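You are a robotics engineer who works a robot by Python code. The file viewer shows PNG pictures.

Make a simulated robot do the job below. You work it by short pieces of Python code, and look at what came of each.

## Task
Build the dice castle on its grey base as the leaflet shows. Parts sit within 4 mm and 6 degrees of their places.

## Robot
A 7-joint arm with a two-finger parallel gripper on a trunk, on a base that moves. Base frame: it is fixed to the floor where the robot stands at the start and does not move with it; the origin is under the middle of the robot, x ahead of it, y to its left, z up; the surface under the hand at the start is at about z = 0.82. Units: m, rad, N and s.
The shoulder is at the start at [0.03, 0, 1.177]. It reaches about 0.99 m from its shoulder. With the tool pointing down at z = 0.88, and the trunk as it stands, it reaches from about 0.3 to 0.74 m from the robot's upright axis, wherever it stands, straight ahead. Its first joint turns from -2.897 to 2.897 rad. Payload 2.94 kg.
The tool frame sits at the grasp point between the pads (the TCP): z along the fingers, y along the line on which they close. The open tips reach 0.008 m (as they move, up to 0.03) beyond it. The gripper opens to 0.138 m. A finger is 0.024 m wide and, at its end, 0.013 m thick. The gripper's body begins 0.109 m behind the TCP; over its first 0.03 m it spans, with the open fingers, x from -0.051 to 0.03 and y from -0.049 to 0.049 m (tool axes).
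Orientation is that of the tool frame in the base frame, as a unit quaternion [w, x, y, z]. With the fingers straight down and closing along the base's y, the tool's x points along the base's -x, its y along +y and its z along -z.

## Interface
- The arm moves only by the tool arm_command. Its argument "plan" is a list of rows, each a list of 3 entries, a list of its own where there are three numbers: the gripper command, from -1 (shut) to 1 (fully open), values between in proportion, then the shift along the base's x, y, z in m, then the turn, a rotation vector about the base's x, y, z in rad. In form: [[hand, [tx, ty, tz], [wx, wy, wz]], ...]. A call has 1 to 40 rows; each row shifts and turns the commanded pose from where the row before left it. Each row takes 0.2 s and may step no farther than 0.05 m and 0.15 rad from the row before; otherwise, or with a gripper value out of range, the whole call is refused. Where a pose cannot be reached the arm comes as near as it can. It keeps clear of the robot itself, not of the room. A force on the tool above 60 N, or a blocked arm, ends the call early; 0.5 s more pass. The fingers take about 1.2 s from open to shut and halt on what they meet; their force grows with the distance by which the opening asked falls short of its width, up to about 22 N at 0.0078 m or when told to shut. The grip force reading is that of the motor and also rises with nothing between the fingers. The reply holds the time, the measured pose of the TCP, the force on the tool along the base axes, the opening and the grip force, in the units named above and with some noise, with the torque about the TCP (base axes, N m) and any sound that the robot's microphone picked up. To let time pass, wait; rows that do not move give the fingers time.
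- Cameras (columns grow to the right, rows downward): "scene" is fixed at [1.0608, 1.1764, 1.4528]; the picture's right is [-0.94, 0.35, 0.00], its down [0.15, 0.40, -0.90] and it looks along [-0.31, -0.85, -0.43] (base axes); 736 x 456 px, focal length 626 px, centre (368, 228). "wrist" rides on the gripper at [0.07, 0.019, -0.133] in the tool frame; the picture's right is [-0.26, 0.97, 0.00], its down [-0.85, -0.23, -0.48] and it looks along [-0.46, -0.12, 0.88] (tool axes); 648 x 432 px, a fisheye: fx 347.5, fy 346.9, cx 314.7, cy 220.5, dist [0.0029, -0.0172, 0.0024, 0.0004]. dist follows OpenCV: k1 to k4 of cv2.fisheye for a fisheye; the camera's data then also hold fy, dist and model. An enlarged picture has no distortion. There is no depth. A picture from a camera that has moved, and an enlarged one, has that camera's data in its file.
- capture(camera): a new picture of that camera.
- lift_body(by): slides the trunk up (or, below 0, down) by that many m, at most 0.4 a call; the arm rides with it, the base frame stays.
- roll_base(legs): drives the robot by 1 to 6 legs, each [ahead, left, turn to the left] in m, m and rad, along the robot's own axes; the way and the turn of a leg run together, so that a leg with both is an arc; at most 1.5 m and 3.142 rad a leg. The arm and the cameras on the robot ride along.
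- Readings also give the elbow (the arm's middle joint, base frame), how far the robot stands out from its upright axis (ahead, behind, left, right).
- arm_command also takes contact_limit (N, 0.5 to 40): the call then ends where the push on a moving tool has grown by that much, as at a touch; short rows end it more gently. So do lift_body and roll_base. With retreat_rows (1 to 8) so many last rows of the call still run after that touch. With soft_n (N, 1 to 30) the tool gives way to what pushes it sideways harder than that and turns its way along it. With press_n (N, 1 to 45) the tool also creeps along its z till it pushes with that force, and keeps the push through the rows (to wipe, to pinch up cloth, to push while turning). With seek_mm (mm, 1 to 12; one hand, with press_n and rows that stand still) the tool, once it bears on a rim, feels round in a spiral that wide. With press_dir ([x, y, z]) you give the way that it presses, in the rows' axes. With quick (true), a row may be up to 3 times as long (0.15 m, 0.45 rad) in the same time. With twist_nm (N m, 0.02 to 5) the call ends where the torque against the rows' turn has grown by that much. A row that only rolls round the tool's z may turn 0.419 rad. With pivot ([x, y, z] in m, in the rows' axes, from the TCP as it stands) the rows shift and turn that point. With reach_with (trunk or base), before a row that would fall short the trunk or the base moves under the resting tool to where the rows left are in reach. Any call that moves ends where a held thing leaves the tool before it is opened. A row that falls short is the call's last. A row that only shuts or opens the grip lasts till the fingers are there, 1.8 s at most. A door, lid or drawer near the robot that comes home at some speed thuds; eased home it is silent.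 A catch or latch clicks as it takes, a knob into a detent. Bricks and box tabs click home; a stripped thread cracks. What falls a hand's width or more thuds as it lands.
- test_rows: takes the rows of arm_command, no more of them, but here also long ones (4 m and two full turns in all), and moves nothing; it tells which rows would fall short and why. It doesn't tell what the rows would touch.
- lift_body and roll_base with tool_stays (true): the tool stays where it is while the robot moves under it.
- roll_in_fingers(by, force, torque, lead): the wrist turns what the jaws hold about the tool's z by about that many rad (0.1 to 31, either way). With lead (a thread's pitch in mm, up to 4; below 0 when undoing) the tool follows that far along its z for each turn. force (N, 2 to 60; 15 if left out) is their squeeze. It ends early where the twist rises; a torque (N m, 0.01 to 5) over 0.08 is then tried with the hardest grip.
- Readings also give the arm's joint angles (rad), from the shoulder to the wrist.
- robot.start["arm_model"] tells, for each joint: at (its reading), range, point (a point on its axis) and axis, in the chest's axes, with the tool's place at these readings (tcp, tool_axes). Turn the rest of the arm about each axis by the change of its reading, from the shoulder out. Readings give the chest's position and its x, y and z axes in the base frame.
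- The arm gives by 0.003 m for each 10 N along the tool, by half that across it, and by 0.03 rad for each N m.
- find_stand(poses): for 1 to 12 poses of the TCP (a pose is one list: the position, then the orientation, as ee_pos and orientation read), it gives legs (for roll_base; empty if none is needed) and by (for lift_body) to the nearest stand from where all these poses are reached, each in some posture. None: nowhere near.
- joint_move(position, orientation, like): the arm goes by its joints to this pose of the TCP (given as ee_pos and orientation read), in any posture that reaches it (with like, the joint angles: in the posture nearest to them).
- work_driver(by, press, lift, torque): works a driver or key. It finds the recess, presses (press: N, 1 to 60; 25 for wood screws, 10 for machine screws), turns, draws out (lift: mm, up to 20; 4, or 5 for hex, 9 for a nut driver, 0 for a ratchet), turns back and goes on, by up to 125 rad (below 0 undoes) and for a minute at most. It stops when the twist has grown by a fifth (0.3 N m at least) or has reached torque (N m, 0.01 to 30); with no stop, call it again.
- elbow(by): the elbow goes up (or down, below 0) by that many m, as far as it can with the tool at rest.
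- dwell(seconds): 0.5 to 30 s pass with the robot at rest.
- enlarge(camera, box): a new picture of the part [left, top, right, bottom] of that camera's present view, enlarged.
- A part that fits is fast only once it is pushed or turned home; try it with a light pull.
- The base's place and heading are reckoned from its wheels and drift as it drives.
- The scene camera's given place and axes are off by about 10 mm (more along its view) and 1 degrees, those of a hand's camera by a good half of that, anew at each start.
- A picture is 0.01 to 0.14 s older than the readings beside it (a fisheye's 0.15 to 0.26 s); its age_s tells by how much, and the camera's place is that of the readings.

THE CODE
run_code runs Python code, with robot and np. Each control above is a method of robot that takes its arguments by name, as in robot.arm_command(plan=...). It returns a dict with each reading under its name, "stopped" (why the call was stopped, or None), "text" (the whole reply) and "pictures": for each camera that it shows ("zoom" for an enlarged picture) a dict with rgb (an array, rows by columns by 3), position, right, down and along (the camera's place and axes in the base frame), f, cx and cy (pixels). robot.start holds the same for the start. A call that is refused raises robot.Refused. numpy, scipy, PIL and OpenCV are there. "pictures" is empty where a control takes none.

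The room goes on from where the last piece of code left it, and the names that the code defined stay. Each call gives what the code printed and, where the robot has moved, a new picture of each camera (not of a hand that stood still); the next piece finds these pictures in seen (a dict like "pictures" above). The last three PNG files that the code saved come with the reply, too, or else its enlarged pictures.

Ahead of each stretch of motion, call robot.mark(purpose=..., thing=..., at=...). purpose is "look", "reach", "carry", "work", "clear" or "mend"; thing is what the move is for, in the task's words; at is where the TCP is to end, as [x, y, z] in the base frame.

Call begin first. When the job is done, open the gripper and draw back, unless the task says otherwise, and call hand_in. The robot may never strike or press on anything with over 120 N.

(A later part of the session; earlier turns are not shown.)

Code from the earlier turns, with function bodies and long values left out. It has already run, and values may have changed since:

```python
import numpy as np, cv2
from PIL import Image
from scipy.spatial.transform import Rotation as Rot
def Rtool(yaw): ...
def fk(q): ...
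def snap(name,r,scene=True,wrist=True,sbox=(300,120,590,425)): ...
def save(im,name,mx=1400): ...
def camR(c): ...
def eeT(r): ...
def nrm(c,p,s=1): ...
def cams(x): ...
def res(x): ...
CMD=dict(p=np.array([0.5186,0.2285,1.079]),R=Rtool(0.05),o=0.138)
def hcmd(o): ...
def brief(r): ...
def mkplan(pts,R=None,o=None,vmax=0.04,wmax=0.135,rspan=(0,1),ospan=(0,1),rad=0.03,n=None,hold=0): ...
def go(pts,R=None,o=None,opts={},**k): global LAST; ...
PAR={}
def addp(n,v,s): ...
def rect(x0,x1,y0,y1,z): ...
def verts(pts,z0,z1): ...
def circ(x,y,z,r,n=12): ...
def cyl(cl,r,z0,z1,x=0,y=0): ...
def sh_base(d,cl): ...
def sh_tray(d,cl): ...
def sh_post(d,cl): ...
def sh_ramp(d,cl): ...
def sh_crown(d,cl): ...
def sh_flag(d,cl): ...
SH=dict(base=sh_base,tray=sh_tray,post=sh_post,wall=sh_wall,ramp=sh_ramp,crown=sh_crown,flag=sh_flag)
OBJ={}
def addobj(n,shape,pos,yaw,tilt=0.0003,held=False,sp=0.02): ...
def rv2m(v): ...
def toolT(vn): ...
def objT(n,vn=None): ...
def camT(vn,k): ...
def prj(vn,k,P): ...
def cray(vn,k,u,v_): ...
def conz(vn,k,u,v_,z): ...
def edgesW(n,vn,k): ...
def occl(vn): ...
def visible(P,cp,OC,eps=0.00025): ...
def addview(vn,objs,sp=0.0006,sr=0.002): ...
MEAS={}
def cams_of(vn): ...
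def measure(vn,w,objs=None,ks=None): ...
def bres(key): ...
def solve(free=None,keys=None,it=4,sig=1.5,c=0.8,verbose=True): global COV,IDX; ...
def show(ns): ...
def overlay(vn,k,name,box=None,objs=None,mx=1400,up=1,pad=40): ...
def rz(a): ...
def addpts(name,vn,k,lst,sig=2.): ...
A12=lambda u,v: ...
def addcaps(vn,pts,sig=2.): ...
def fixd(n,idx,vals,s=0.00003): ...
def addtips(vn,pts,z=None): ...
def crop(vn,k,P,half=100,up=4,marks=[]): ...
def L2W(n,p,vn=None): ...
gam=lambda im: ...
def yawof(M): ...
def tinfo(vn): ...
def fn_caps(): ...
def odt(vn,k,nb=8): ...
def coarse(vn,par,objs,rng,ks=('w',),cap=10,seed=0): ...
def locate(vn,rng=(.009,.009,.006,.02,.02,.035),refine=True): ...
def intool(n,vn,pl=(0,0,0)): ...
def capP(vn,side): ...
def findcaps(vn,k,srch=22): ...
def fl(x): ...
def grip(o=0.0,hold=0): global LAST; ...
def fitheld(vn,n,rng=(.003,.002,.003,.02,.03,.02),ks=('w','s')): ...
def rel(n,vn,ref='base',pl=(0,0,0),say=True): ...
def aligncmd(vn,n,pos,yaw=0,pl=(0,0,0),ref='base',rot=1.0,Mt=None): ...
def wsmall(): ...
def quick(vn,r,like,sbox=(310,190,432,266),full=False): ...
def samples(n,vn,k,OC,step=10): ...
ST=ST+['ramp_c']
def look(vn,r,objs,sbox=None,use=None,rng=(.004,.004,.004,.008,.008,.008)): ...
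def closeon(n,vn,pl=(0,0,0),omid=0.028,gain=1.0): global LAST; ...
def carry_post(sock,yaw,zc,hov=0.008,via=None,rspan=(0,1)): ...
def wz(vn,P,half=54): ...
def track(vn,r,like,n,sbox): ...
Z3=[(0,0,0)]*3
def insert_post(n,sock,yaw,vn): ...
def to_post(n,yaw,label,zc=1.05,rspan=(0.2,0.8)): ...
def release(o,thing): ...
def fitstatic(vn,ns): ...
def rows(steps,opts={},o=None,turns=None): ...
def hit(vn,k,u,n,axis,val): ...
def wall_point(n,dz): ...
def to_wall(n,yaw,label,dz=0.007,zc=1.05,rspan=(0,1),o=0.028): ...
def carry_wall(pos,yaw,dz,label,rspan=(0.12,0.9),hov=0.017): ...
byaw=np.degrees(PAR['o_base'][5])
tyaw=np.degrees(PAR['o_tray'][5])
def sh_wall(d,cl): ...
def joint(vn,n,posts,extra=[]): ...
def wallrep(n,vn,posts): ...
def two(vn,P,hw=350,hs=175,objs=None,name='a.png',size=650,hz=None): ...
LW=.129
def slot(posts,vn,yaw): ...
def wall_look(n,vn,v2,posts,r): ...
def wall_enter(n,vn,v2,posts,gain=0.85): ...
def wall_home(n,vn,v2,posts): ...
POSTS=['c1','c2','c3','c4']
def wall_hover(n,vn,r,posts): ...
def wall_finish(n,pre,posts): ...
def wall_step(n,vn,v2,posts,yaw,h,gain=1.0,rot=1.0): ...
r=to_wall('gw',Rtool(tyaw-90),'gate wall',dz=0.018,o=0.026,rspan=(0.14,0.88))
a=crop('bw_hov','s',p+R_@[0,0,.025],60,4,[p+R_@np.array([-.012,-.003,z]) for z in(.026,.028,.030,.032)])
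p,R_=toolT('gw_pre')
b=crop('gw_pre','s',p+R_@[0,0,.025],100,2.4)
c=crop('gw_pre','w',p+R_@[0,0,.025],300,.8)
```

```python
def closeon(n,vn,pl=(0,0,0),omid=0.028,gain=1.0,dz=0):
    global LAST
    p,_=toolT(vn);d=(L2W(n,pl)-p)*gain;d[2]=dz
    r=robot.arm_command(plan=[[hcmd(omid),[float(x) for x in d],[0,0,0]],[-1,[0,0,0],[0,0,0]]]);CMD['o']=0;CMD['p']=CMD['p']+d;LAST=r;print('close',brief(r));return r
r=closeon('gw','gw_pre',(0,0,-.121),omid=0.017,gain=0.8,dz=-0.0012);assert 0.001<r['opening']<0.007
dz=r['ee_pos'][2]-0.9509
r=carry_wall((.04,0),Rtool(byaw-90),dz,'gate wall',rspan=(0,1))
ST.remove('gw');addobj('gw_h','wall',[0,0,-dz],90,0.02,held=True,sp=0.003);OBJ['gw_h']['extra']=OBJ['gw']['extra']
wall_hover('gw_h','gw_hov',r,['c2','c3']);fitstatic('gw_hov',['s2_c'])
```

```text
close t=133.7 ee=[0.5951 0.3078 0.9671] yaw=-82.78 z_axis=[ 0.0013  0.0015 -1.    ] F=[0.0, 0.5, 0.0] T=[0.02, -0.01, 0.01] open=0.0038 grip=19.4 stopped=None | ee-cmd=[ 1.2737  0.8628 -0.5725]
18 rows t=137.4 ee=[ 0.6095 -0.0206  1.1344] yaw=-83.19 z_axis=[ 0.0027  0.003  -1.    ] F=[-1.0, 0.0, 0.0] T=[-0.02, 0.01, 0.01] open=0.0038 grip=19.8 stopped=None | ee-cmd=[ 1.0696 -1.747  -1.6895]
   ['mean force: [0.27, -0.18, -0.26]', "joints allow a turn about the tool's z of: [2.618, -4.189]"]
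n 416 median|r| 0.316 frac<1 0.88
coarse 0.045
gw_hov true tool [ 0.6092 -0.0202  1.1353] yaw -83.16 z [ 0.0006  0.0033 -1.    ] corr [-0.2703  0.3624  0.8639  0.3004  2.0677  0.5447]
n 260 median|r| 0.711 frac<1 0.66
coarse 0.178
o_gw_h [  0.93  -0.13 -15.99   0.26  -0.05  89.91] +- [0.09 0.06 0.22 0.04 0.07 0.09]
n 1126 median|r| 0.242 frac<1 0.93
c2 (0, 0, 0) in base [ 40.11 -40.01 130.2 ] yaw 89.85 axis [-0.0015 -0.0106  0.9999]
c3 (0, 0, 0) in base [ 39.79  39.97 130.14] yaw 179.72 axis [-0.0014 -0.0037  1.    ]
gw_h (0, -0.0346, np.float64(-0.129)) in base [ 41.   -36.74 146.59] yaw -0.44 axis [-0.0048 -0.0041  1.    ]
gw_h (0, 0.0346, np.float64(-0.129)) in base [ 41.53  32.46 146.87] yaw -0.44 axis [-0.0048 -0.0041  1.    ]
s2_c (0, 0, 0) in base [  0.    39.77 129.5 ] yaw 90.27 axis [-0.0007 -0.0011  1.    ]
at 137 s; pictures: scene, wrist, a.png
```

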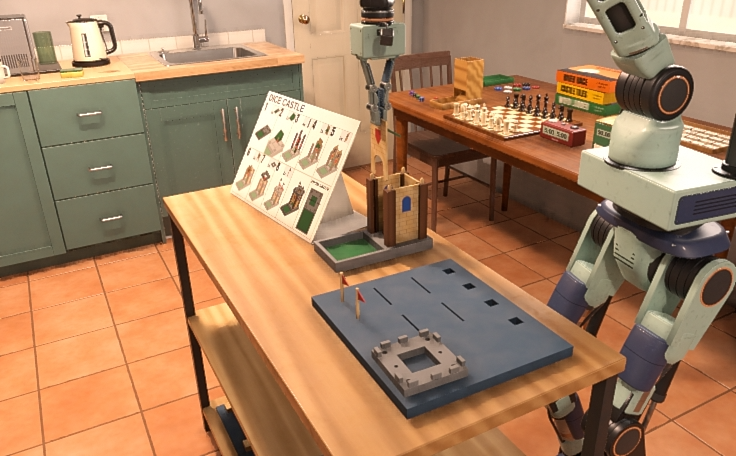

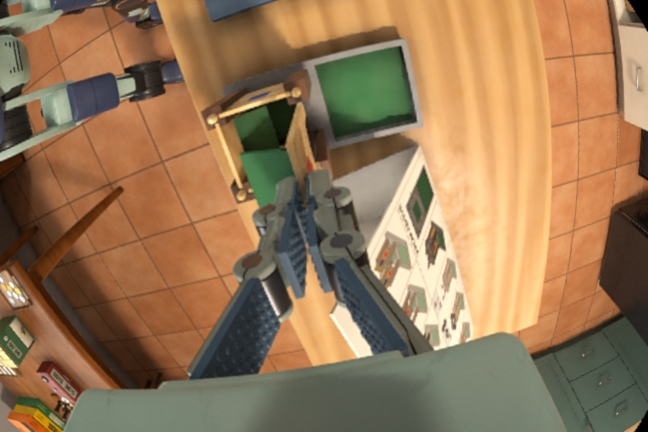

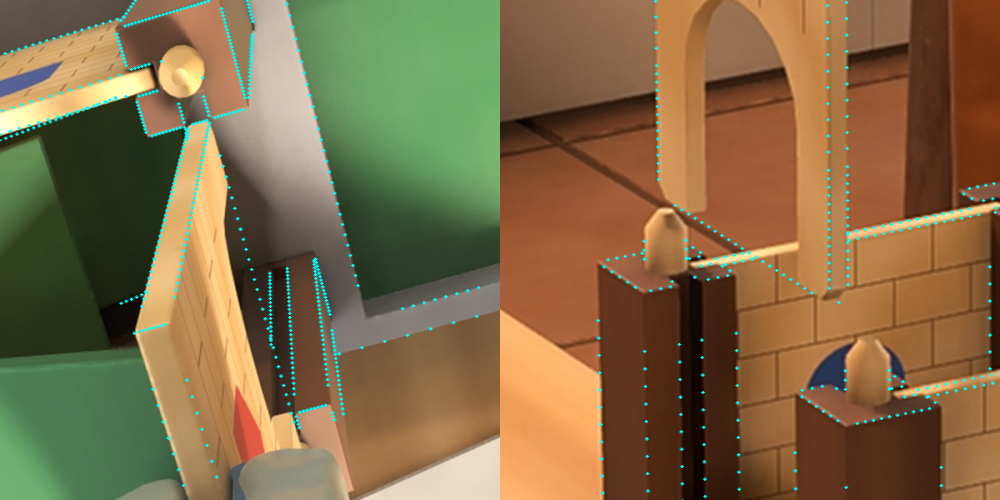

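```python
def sh_gate(d,cl):
    t,w,Lw=d;c4=[(t,w),(t,-w),(-t,w),(-t,-w)]
    return rect(-t,t,-w,w,0)+verts(c4,-0.11,0)+verts(c4,-Lw+.002,-0.1)+[((i*t,j*.023,-Lw),(i*t,j*.031,-Lw)) for i in(-1,1) for j in(-1,1)],[(-t,t,-w,w,-Lw,0)]
SH['gate']=sh_gate;addp('d_gate',PAR['d_wall'],0.00003);OBJ['gw_h']['shape']='gate'
joint('gw_hov','gw_h',POSTS);show(['o_gw_h']);wallrep('gw_h','gw_hov',['c2','c3'])
vn=wall_step('gw_h','gw_hov','gw_2',['c2','c3'],0,0.0025,rot=0.7)
```

```text
n 1159 median|r| 0.233 frac<1 0.94
o_gw_h [  0.9   -0.22 -16.21   0.27  -0.03  89.84] +- [0.11 0.08 0.32 0.04 0.1  0.1 ]
c2 (0, 0, 0) in base [ 40.1  -40.01 130.2 ] yaw 89.85 axis [-0.0014 -0.0105  0.9999]
c3 (0, 0, 0) in base [ 39.8   39.98 130.14] yaw 179.72 axis [-0.0014 -0.0037  1.    ]
gw_h (0, -0.0346, np.float64(-0.129)) in base [ 41.01 -36.71 146.63] yaw -0.42 axis [-0.0047 -0.0042  1.    ]
gw_h (0, 0.0346, np.float64(-0.129)) in base [ 41.53  32.49 146.92] yaw -0.42 axis [-0.0047 -0.0042  1.    ]
shift mm [ -1.16   2.4  -14.1 ] turn mrad [-3.3  2.9  7.9]
t=138.8 ee=[ 0.6078 -0.0179  1.1206] yaw=-82.78 z_axis=[-0.0026 -0.003  -1.    ] F=[0.0, 1.1, -0.3] T=[-0.03, -0.04, 0.0] open=0.0038 grip=19.4 stopped=None | ee-cmd=[ 0.5258 -1.4452 -1.3848]
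   ['mean force: [-0.02, -0.02, -0.54]']
n 406 median|r| 0.239 frac<1 0.96
coarse 0.037
gw_2 true tool [ 0.6079 -0.0175  1.1214] yaw -82.76 z [-0.0036 -0.0022 -1.    ] corr [0.1077 0.3807 0.801  0.7716 0.9263 0.3671]
n 703 median|r| 0.312 frac<1 0.9
c2 (0, 0, 0) in base [ 40.1  -40.01 130.2 ] yaw 89.85 axis [-0.0014 -0.0105  0.9999]
c3 (0, 0, 0) in base [ 39.8   39.98 130.14] yaw 179.72 axis [-0.0014 -0.0037  1.    ]
gw_h (0, -0.0346, np.float64(-0.129)) in base [ 39.32 -33.95 133.43] yaw -0.02 axis [-0.0005  0.0017  1.    ]
gw_h (0, 0.0346, np.float64(-0.129)) in base [ 39.34  35.25 133.31] yaw -0.02 axis [-0.0005  0.0017  1.    ]
at 139 s; pictures: scene, wrist, a.png
```

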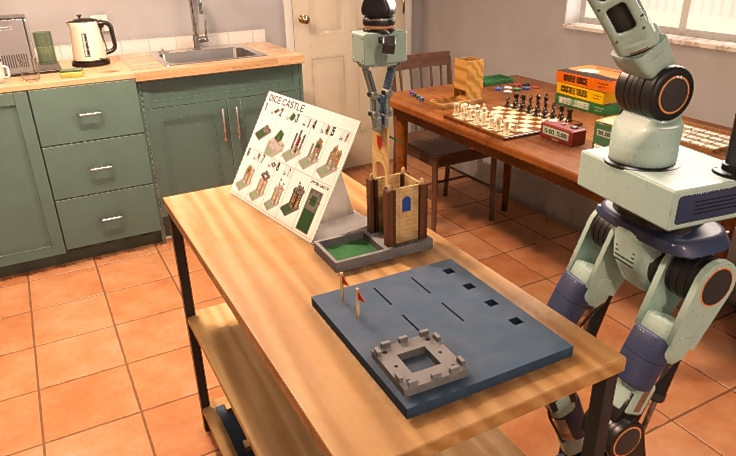

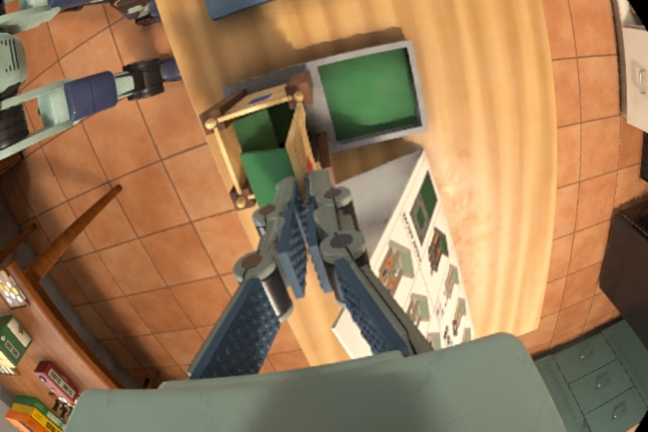

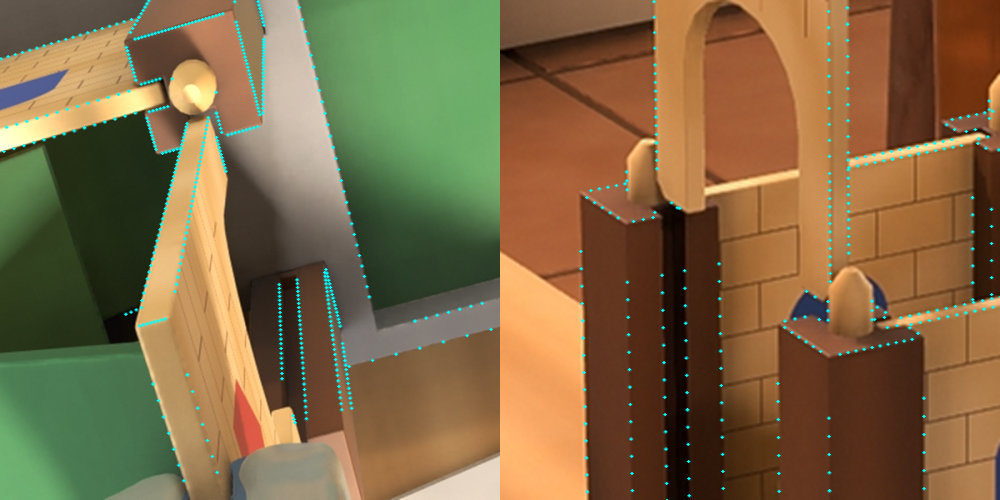

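```python
r=wall_finish('gw_h','gw',['c2','c3'])
```

```text
err [ 0.6973 -0.5875  0.    ]
t=140.8 ee=[ 0.6087 -0.0174  1.1104] yaw=-82.78 z_axis=[-0.0026 -0.003  -1.    ] F=[0.1, 0.5, -0.2] T=[-0.02, 0.01, -0.02] open=0.0038 grip=19.8 stopped=None | ee-cmd=[ 0.8331 -0.4458  0.6152]
   ['mean force: [0.35, -0.06, -0.04]']
n 413 median|r| 0.237 frac<1 0.95
coarse 0.045
gw_3 true tool [ 0.609  -0.0174  1.1104] yaw -82.75 z [-0.0034 -0.0007 -1.    ] corr [0.301  0.0298 0.0017 2.2712 0.7465 0.4977]
n 705 median|r| 0.302 frac<1 0.89
c2 (0, 0, 0) in base [ 40.1  -40.01 130.2 ] yaw 89.85 axis [-0.0014 -0.0105  0.9999]
c3 (0, 0, 0) in base [ 39.8   39.98 130.14] yaw 179.72 axis [-0.0014 -0.0037  1.    ]
gw_h (0, -0.0346, np.float64(-0.129)) in base [ 40.4  -33.77 121.48] yaw 0.02 axis [-0.0005 -0.0003  1.    ]
gw_h (0, 0.0346, np.float64(-0.129)) in base [ 40.37  35.43 121.5 ] yaw 0.02 axis [-0.0005 -0.0003  1.    ]
t=146.9 ee=[ 0.6089 -0.0191  0.9887] yaw=-82.78 z_axis=[-0.0013 -0.0015 -1.    ] F=[-0.7, 0.2, 0.9] T=[0.07, 0.01, 0.01] open=0.0038 grip=19.5 stopped=stopped in row 11: the force on the tool changed by as much as was asked; the commanded pose now lies on the row's line, as far along as the tool got | ee-cmd=[ 1.3322 -1.2775  2.9034]
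   ["stopped in row 11: the force on the tool changed by as much as was asked; the commanded pose now lies on the row's line, as far along as the tool got"]
n 471 median|r| 0.325 frac<1 0.93
coarse 0.04
gw_4 true tool [ 0.6088 -0.0188  0.9889] yaw -82.75 z [-0.0023  0.0009 -1.    ] corr [-0.0759  0.3172  0.233   2.44    0.9376  0.6338]
n 569 median|r| 0.327 frac<1 0.93
c2 (0, 0, 0) in base [ 40.1  -40.01 130.2 ] yaw 89.85 axis [-0.0014 -0.0105  0.9999]
c3 (0, 0, 0) in base [ 39.8   39.98 130.14] yaw 179.72 axis [-0.0014 -0.0037  1.    ]
gw_h (0, -0.0346, np.float64(-0.129)) in base [ 40.22 -34.28   0.34] yaw 0.05 axis [ 0.0004 -0.0021  1.    ]
gw_h (0, 0.0346, np.float64(-0.129)) in base [40.16 34.92  0.49] yaw 0.05 axis [ 0.0004 -0.0021  1.    ]
at 147 s; pictures: scene, wrist, a.png
```

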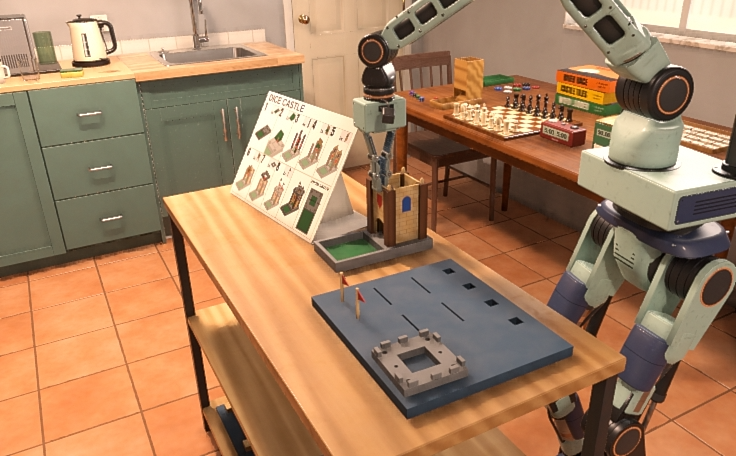

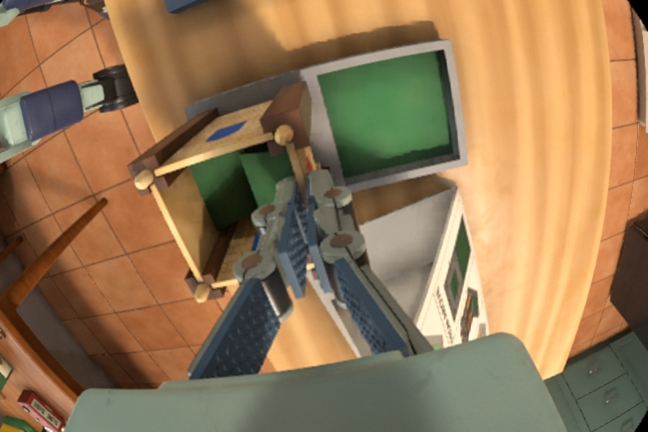

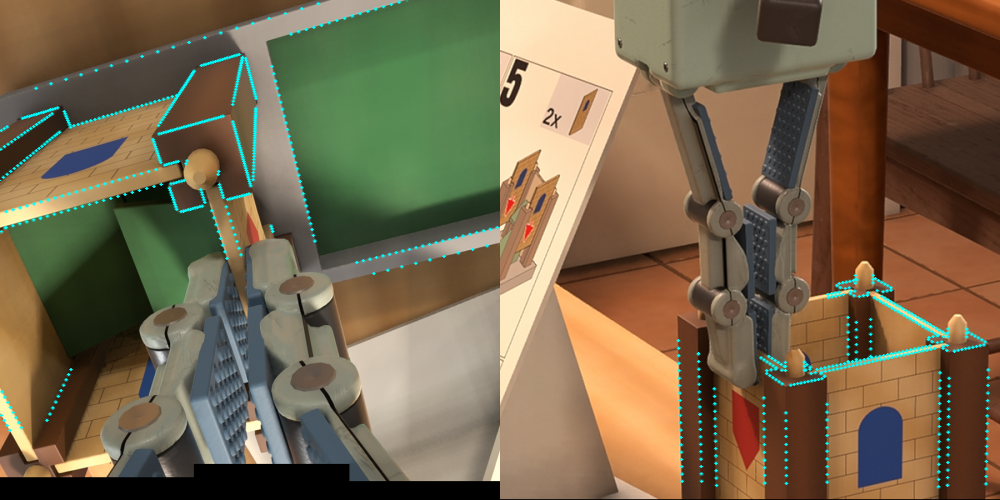

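```python
CMD['p']=CMD['p']+[0.0008,-0.0005,0]
r=release(0.02,'gate wall')
cyaw=np.degrees(PAR['o_crown'][5]);pp=L2W('crown',(0,0,0));print(pp,cyaw);pp[2]=0.8605;p0=CMD['p']
robot.mark(purpose='reach',thing='crown',at=[float(x) for x in pp])
r=go([[p0[0],p0[1],1.055],[0.66,0.2,1.055],[pp[0],pp[1],0.96],pp],Rtool(cyaw-180),0.13,vmax=0.042,rad=[0.025,0.1,0.05],ospan=(0.25,0.65),hold=3)
addobj('gw_c','gate',L2W('base',(.04,0,.129)),byaw,0.02,sp=0.003);OBJ['gw_c']['extra']=OBJ['gw']['extra'];ST.append('gw_c')
look('cr_pre',r,ST,(330,150,490,410));intool('crown','cr_pre')
two('cr_pre',L2W('crown',(0,0,0)),size=550,hw=600,hs=400)
```

```text
grip t=147.5 ee=[ 0.6089 -0.0191  0.9886] yaw=-82.71 z_axis=[-0.0028 -0.0002 -1.    ] F=[-0.5, 0.3, 0.3] T=[0.03, 0.01, -0.04] open=0.0201 grip=0.0 stopped=None | ee-cmd=[ 0.5322 -0.7775 -0.1   ]
[0.7181 0.4309 0.8515] 95.60118536892372
20 rows t=151.6 ee=[0.7179 0.4317 0.8604] yaw=-84.73 z_axis=[ 0.0012  0.0043 -1.    ] F=[0.5, -0.1, 0.3] T=[0.01, 0.04, 0.0] open=0.1296 grip=0.0 stopped=None | ee-cmd=[-0.2156  0.839  -0.1   ]
   ['mean force: [0.4, 0.09, -0.07]', "joints allow a turn about the tool's z of: [1.571, -5.236]"]
n 347 median|r| 0.279 frac<1 0.95
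coarse 0.032
cr_pre true tool [0.7181 0.4312 0.8597] yaw -84.73 z [-0.0011  0.0041 -1.    ] corr [ 0.2217 -0.4541 -0.7445 -0.2008  2.2744  0.0312]
crown in hand frame (mm) [ 0.42 -0.04 -8.19] yaw -179.67 axis [-0.0043 -0.0007  1.    ]
at 152 s; pictures: scene, wrist, a.png
```

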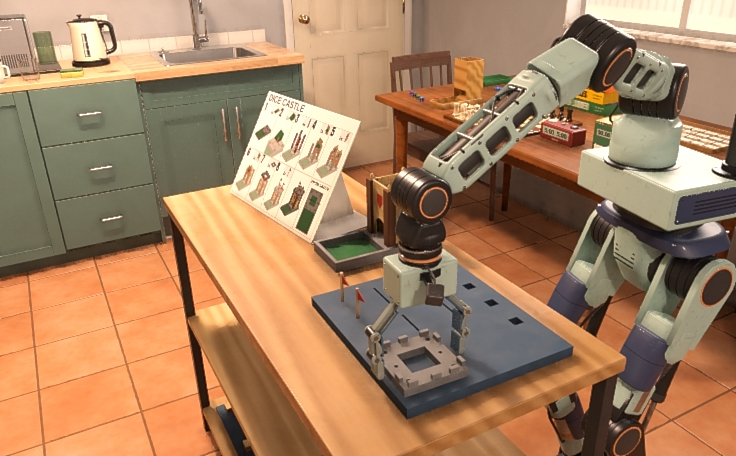

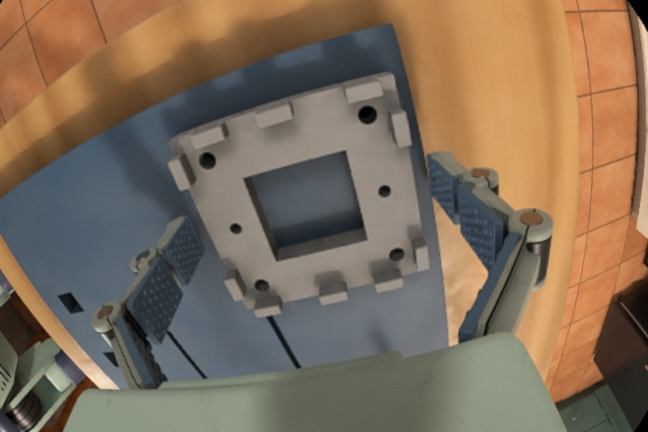

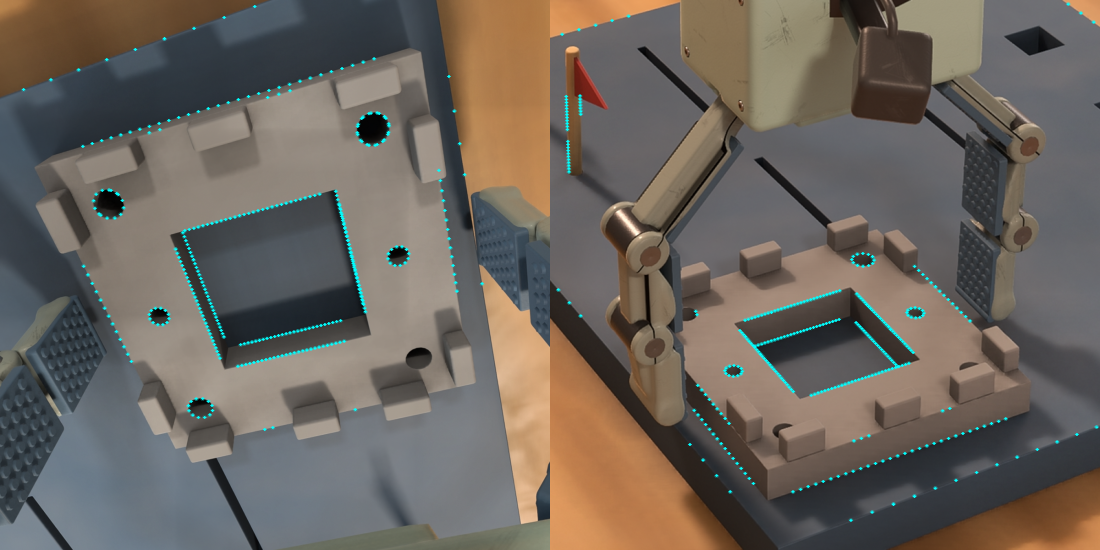

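```python
r=grip();assert 0.106<r['opening']<0.116
tgt=L2W('base',(0,0,0.130+0.014+0.006+0.0222));p0=CMD['p']
robot.mark(purpose='carry',thing='crown',at=[float(x) for x in tgt-[0,0,.02]])
r=go([[p0[0],p0[1],0.96],[0.65,0.22,1.05],[tgt[0],tgt[1],1.05],tgt],Rtool(byaw),vmax=0.036,rad=[0.06,0.1,0.03],rspan=(0.08,0.82),hold=3)
ST.remove('crown');addobj('cr_h','crown',[0.0004,0,-.0082],180,0.02,held=True,sp=0.003)
vn='cr_hov';KB=(340,140,462,216)
look(vn,r,ST+['cr_h'],KB,use=['base','tray']+POSTS)
fitheld(vn,'cr_h',rng=(.002,.002,.003,.02,.03,.02));joint(vn,'cr_h',[]);rel('cr_h',vn,pl=(0,0,-.014))
for c in POSTS: rel(c,vn)
two(vn,L2W('cr_h',(0,0,0),vn),size=550,hw=600,hs=228)
```

```text
grip t=152.7 ee=[0.7179 0.4318 0.8605] yaw=-84.73 z_axis=[ 0.0026  0.0058 -1.    ] F=[0.8, -0.4, -0.3] T=[0.04, -0.04, 0.04] open=0.1121 grip=21.6 stopped=None | ee-cmd=[-0.2156  0.939   0.    ]
23 rows t=157.6 ee=[ 0.57   -0.0258  1.015 ] yaw=6.65 z_axis=[-0.0022  0.0039 -1.    ] F=[0.1, -1.0, -1.5] T=[-0.01, -0.03, 0.02] open=0.1121 grip=22.1 stopped=None | ee-cmd=[ 1.2784 -2.0394 -0.7931]
   ['mean force: [0.1, -0.04, -1.01]', "joints allow a turn about the tool's z of: [4.363, -3.142]"]
n 125 median|r| 0.866 frac<1 0.54
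coarse 0.119
cr_hov true tool [ 0.5686 -0.0262  1.0152] yaw 6.71 z [-0.0048 -0.0013 -1.    ] corr [-1.3827 -0.3647  0.198  -5.2067  2.6001  1.0884]
n 408 median|r| 0.256 frac<1 0.96
coarse 0.079
o_cr_h [  0.48  -0.13  -8.8    0.14  -0.35 180.38] +- [0.03 0.03 0.05 0.08 0.08 0.04]
n 531 median|r| 0.269 frac<1 0.87
cr_h (0, 0, -0.014) in base [  0.07  -2.59 148.69] yaw -179.98 axis [-0.0006 -0.0023  1.    ]
c1 (0, 0, 0) in base [-40.24 -40.37 130.05] yaw 0.19 axis [0.0048 0.0024 1.    ]
c2 (0, 0, 0) in base [ 40.1  -40.01 130.2 ] yaw 89.85 axis [-0.0014 -0.0105  0.9999]
c3 (0, 0, 0) in base [ 39.8   39.98 130.14] yaw 179.72 axis [-0.0014 -0.0037  1.    ]
c4 (0, 0, 0) in base [-40.44  39.86 130.01] yaw -90.09 axis [-0.0006 -0.0018  1.    ]
at 158 s; pictures: scene, wrist, a.png
```

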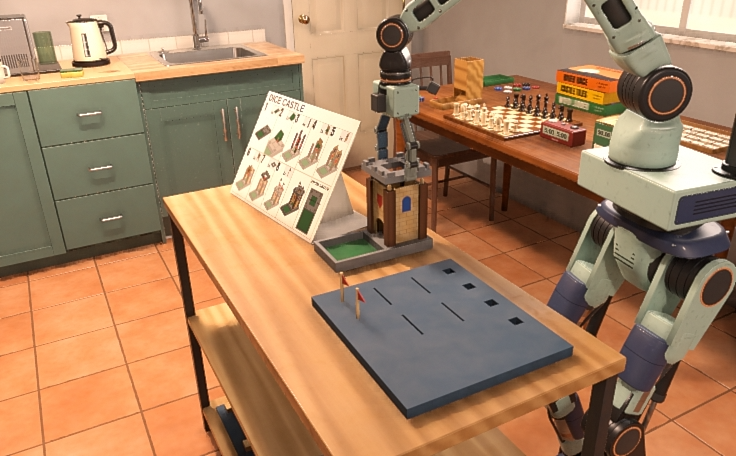

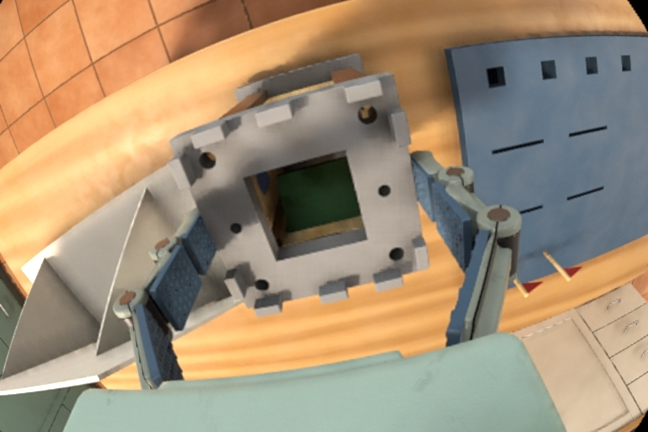

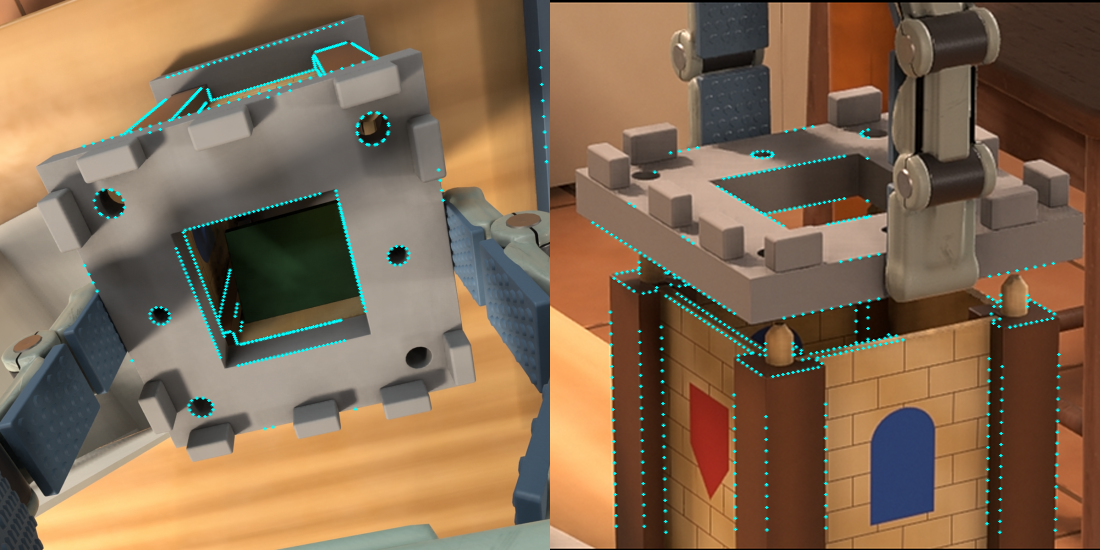

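```python
e=objT('base')[1]@np.array([-0.0003,0.0024,0])
r=rows([e*.7+[0,0,-.0015],e*.3+[0,0,-.002]]+Z3)
def crown_look(v2,r,like):
    quick(v2,r,like,KB,full=True);joint(v2,'cr_h',[]);d,M=rel('cr_h',v2,pl=(0,0,-.014));two(v2,L2W('cr_h',(0,0,0),v2),size=550,hw=600,hs=228);return d,M
d,M=crown_look('cr_2',r,'cr_hov')
```

```text
t=158.7 ee=[ 0.5689 -0.0229  1.0126] yaw=6.77 z_axis=[-0.0042  0.0038 -1.    ] F=[-0.5, 0.2, -0.2] T=[-0.03, -0.01, 0.01] open=0.1121 grip=22.1 stopped=None | ee-cmd=[ 0.7706 -1.4845  0.3068]
   ['mean force: [0.04, -0.2, -0.86]']
n 114 median|r| 0.54 frac<1 0.63
coarse 0.08
cr_2 true tool [ 0.5681 -0.0228  1.013 ] yaw 6.69 z [-0.0037  0.0027 -1.    ] corr [-0.8112  0.1152  0.4413 -1.0416 -0.4796 -1.3795]
n 522 median|r| 0.318 frac<1 0.88
cr_h (0, 0, -0.014) in base [  0.1    1.02 145.69] yaw 179.95 axis [-0.001  -0.0035  1.    ]
at 159 s; pictures: scene, wrist, a.png
```

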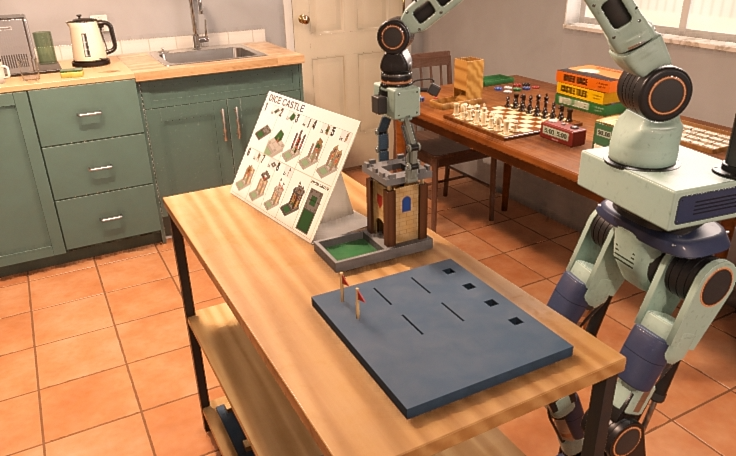

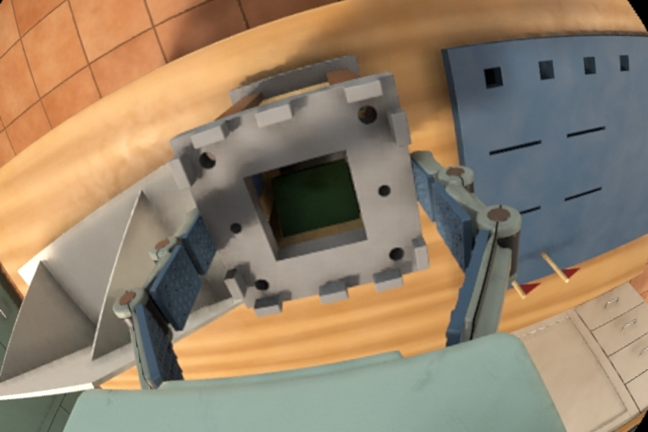

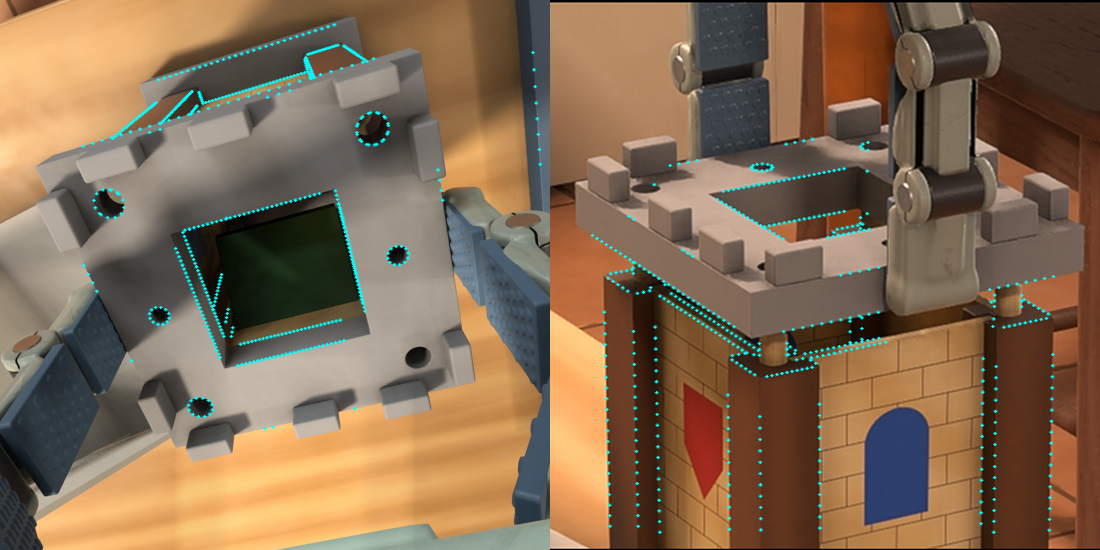

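```python
e=objT('base')[1]@np.array([-0.0001,-0.0008,0])
r=rows([e+[0,0,-.001],(0,0,-.002),(0,0,-.002),(0,0,-.002),(0,0,-.003),(0,0,-.003),(0,0,-.002),(0,0,-.0015),(0,0,-.0015),(0,0,-.001)]+Z3,dict(contact_limit=7))
d,M=crown_look('cr_3',r,'cr_2')
```

```text
t=161.6 ee=[ 0.5709 -0.0229  0.9967] yaw=6.77 z_axis=[-0.0041  0.0018 -1.    ] F=[0.0, 1.5, 1.3] T=[-0.06, 0.04, 0.0] open=0.1121 grip=22.0 stopped=stopped in row 12: the force on the tool changed by as much as was asked; the commanded pose now lies on the row's line, as far along as the tool got | ee-cmd=[ 2.7716 -0.6782  3.4068]
   ['mean force: [-0.33, -0.1, 6.55]', "stopped in row 12: the force on the tool changed by as much as was asked; the commanded pose now lies on the row's line, as far along as the tool got"]
n 129 median|r| 0.609 frac<1 0.64
coarse 0.117
cr_3 true tool [ 0.5683 -0.0235  0.997 ] yaw 6.66 z [-0.0042  0.001  -1.    ] corr [-2.5565 -0.6034  0.2977 -0.7449  0.1387 -1.8528]
n 534 median|r| 0.236 frac<1 0.9
cr_h (0, 0, -0.014) in base [  0.29   0.4  130.23] yaw 179.96 axis [ 0.0004 -0.0014  1.    ]
at 162 s; pictures: scene, wrist, a.png
```

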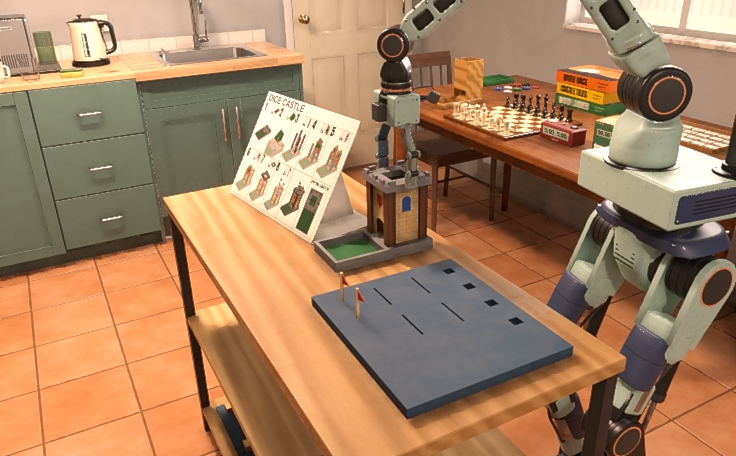

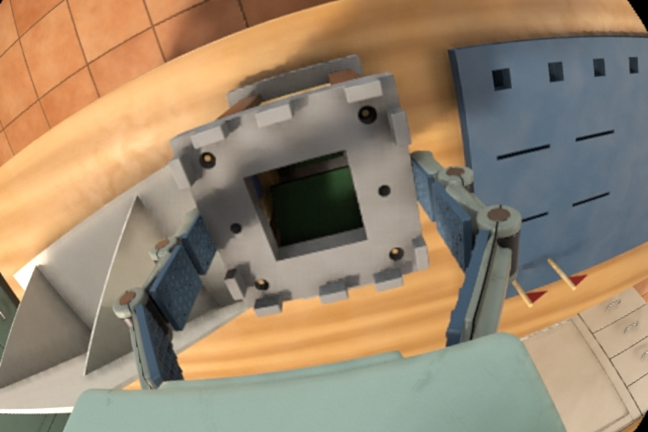

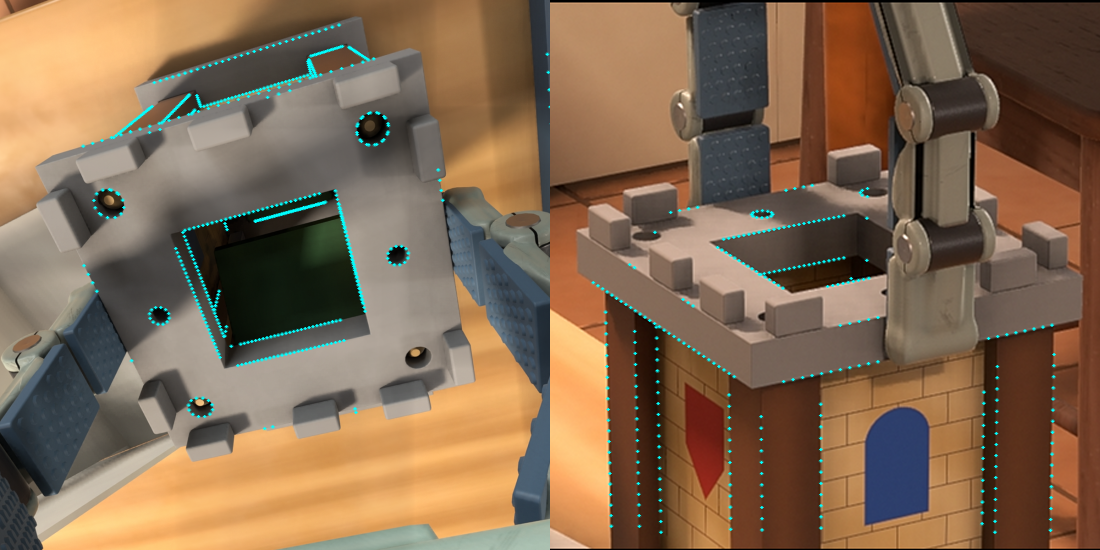

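```python
show(['o_f1','o_f2'])
for n,pts in (('f1',[(249,467),(252,477),(296,546),(253,529)]),('f2',[(343,561),(347,571),(395,645),(346,624)])):
    print(n,[ (hit('start','s',(u,v_+930),n,0,0)*1000).round(1) for u,v_ in pts])
print([(hit('stand','w',A12(*u),'f2',0,0)*1000).round(1) for u in [(1174,933),(1240,895)]])
ims=[crop('start','s',L2W('f1',(0,.01,-.03)),120,1.7)]
for vn in('bw_pre','s2_pre','s1_pre'): ims.append(crop(vn,'w',L2W('f1',(0,.01,-.03)),204,1))
Image.fromarray(np.hstack(ims)).save('a.png')
```

```text
o_f1 [770.07 198.94 881.66  -0.38  -0.26   7.55] +- [ 0.  0.  0. -0. -0.  0.]
o_f2 [762.07 263.62 880.85  -1.2    0.5    7.55] +- [ 0.  0.  0. -0.  0.  0.]
f1 [array([ 0. ,  0. , 17.7]), array([ 0. ,  2. , 15.2]), array([ 0. , 32.3,  6.2]), array([ 0. ,  1.3, -3.5])]
f2 [array([ 0. ,  0.8, 19.1]), array([-0. ,  3.2, 17.1]), array([ 0. , 33.3,  8.4]), array([ 0. ,  1.3, -2.3])]
[array([ 0. , -0.2, 17.1]), array([ 0. , 32.3,  7.5])]
at 162 s; pictures: a.png
```

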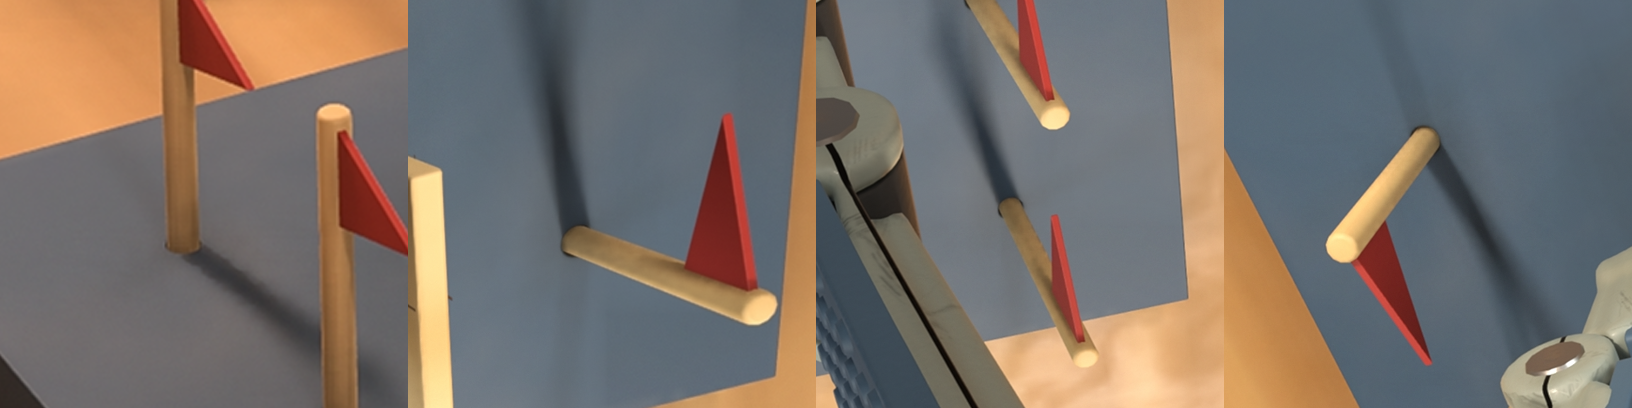

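```python
def sh_flag(d,cl):
    r_,t,yt,z0,z1,z2,Lf=d;s=1 if cl[0]>0 else -1
    E=cyl(cl,r_,-0.060,-0.024)+cyl(cl,r_,-0.024,-0.002)+circ(0,0,-.0003,r_-.0002,8)
    E+=[((i*t,r_+.001,-z0),(i*t,yt,-z1)) for i in(-1,1)]+[((s*t,r_+.001,-z2),(s*t,yt,-z1))]
    E+=cyl(cl,r_,-Lf+.001,-0.058)
    return E,[(-.002,.002,-.002,.002,-Lf,-.001)]
SH['flag']=sh_flag;addp('d_flag',[.003,.001,.0325,.002,.011,.020,.075],[.0003,.0003,.002,.002,.002,.002,.00001])
for k in [k for k in MEAS if k[2] in('f1','f2')]: del MEAS[k]
addobj('f1','flag',L2W('f1',(0,0,.0177)),tyaw,0.03);addobj('f2','flag',L2W('f2',(0,0,.0183)),tyaw,0.03)
FV=[('start','s'),('stand','w'),('bw_pre','w'),('s2_pre','w'),('s1_pre','w'),('gw_pre','w'),('p3_pre','w')]
for w in (7,5,3,2.5):
    for vn,k in FV: measure(vn,w,['f1','f2'],[k])
    solve(['o_f1','o_f2','d_flag'],[k for k in MEAS if k[2] in('f1','f2')],c=w/3)
show(['o_f1','o_f2','d_flag'])
Image.fromarray(np.hstack([cv2.resize(overlay(vn,k,None,list(np.r_[prj(vn,k,L2W('f1',(0,.01,-.025)))[0]-h,prj(vn,k,L2W('f1',(0,.01,-.025)))[0]+h].astype(int)),['f1','f2'],up=4,mx=400),(400,400)) for vn,k,h in(('start','s',110),('bw_pre','w',170),('s1_pre','w',170))])).save('a.png')
```

```text
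n 589 median|r| 0.276 frac<1 0.87
n 578 median|r| 0.244 frac<1 0.91
n 567 median|r| 0.234 frac<1 0.93
n 566 median|r| 0.225 frac<1 0.93
o_f1 [770.11 199.32 899.63  -1.02  -0.05   7.25] +- [0.08 0.08 0.12 0.13 0.14 0.22]
o_f2 [761.75 263.97 899.71  -1.11  -0.08   7.37] +- [0.08 0.07 0.12 0.11 0.14 0.2 ]
d_flag [ 2.98  0.8  31.51  2.7  11.95 21.   75.  ] +- [0.02 0.02 0.29 0.13 0.19 0.17 0.01]
at 162 s; pictures: a.png
```

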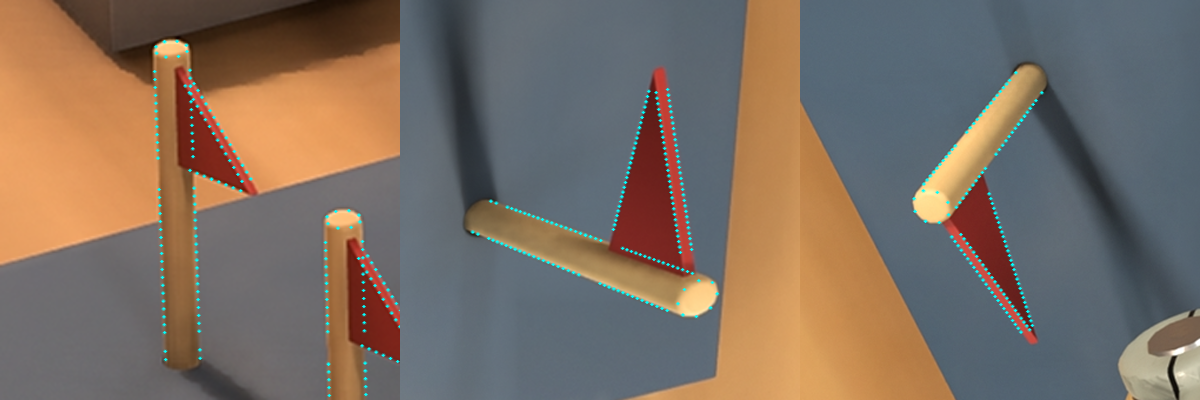

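```python
CMD['p']=CMD['p']+[0.0008,-0.0006,0]
r=release(0.126,'crown')
def to_flag(n,label,zc,rspan=(0,1)):
    pp=L2W(n,(0,0,-.011));pp[2]+=0.018;p0=CMD['p']
    robot.mark(purpose='reach',thing=label,at=[float(x) for x in pp])
    return go([[p0[0],p0[1],zc],[0.68,0.10,zc],[pp[0],pp[1],0.99],pp],Rtool(tyaw+90),0.024,vmax=0.04,rad=[0.02,0.06,0.04],ospan=(0.18,0.7),rspan=rspan,hold=3)
r=to_flag('f1','first flag',1.065,(0.18,0.88))
addobj('cr_c','crown',L2W('base',(0,0,.144)),byaw+180,0.01,sp=0.003);ST.append('cr_c')
look('f1_pre',r,ST,(320,140,442,330));intool('f1','f1_pre',(0,0,-.011))
two('f1_pre',L2W('f1',(0,0,-.02)),size=450,hw=300,hs=200)
```

```text
grip t=162.1 ee=[ 0.5708 -0.0229  0.9966] yaw=6.77 z_axis=[-0.0041  0.0018 -1.    ] F=[0.6, -0.3, -0.6] T=[0.02, 0.01, -0.01] open=0.1255 grip=0.1 stopped=None | ee-cmd=[ 1.8716 -0.0782 -0.1   ]
21 rows t=166.4 ee=[0.7701 0.1998 0.9058] yaw=97.06 z_axis=[-0.0023 -0.0086 -1.    ] F=[0.1, -0.8, -0.8] T=[-0.04, -0.01, -0.01] open=0.024 grip=0.0 stopped=None | ee-cmd=[-0.0186  0.6723 -0.8325]
   ['mean force: [0.01, -0.21, -0.2]', "joints allow a turn about the tool's z of: [5.061, -1.571]"]
n 101 median|r| 0.158 frac<1 0.97
coarse 0.024
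f1_pre true tool [0.7714 0.2002 0.9058] yaw 96.97 z [-0.0024 -0.0083 -1.    ] corr [ 1.2557  0.3868  0.0384  0.3542  0.0608 -1.533 ]
f1 in hand frame (mm) [ -0.76   1.3  -17.22] yaw -89.72 axis [0.0099 0.002  0.9999]
at 166 s; pictures: scene, wrist, a.png
```

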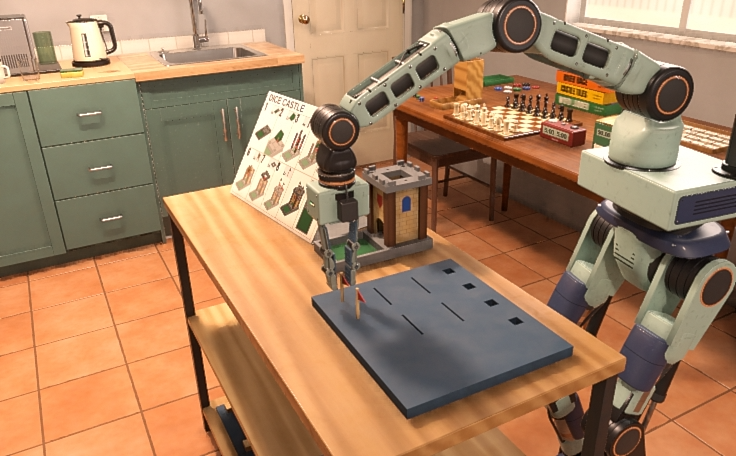

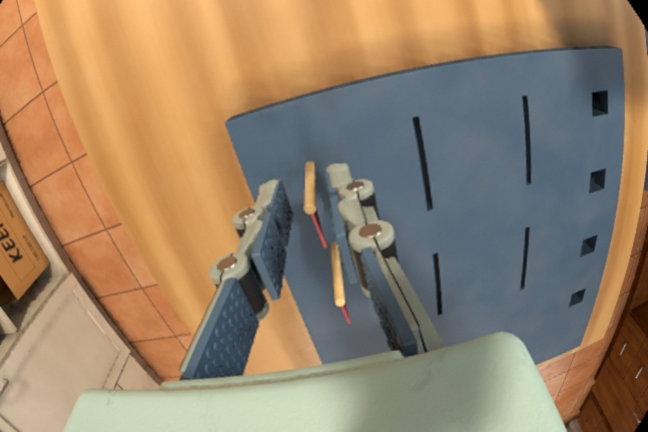

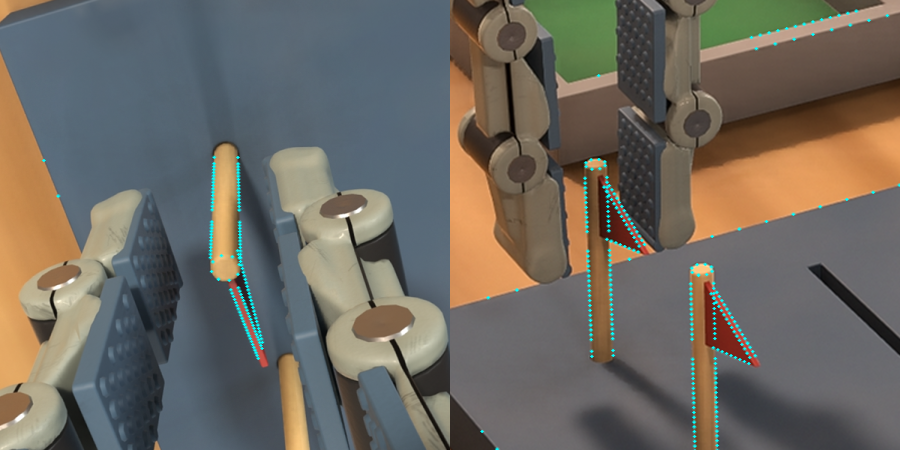

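```python
r=closeon('f1','f1_pre',(0,0,-.011),omid=0.016,gain=1.0);assert 0.003<r['opening']<0.009
def carry_flag(side,label,tilt):
    tgt=L2W('base',(0,side*.04,0.144+0.008+0.078+0.006));p0=CMD['p']
    robot.mark(purpose='carry',thing=label,at=[float(x) for x in tgt-[0,0,.022]])
    Rn=Rot.from_rotvec(rz(byaw)@[tilt,0,0])*Rtool(byaw+90)
    return go([[p0[0],p0[1],1.0],[0.67,0.085,1.115],[tgt[0],tgt[1],1.115],tgt],Rn,vmax=0.038,rad=[0.055,0.06,0.025],rspan=(0.2,0.9),hold=3)
r=carry_flag(-1,'first flag',0.01)
ST.remove('f1');addobj('f1_h','flag',[0,0,-.006],-90,0.03,held=True,sp=0.003)
FB=(335,110,457,186)
vn='f1_hov';look(vn,r,ST+['f1_h'],FB,use=['base','tray','cr_c']);wz(vn,L2W('f1_h',(0,0,-.07),vn))
two(vn,L2W('f1_h',(0,0,-.06),vn),hz=300,hs=170,size=600)
```

```text
close t=167.1 ee=[0.7695 0.1984 0.9055] yaw=97.06 z_axis=[-0.0023 -0.0086 -1.    ] F=[0.1, -0.3, 0.7] T=[-0.03, 0.04, 0.01] open=0.0062 grip=21.1 stopped=None | ee-cmd=[ 0.6185  0.3314 -1.1325]
18 rows t=170.8 ee=[ 0.5723 -0.0647  1.0786] yaw=96.49 z_axis=[-0.0017  0.0042 -1.    ] F=[0.2, 0.3, 0.1] T=[0.04, -0.01, 0.04] open=0.0062 grip=21.0 stopped=None | ee-cmd=[-1.3351 -1.2415 -0.9926]
   ['mean force: [0.0, -0.01, 0.09]', "joints allow a turn about the tool's z of: [5.934, -1.571]"]
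n 236 median|r| 0.153 frac<1 0.97
coarse 0.038
f1_hov true tool [ 0.5715 -0.0655  1.0777] yaw 96.51 z [ 0.0007  0.0051 -1.    ] corr [-0.8171 -0.807  -0.8806  0.9366 -2.3803  0.3911]
at 171 s; pictures: scene, wrist, a.png
```

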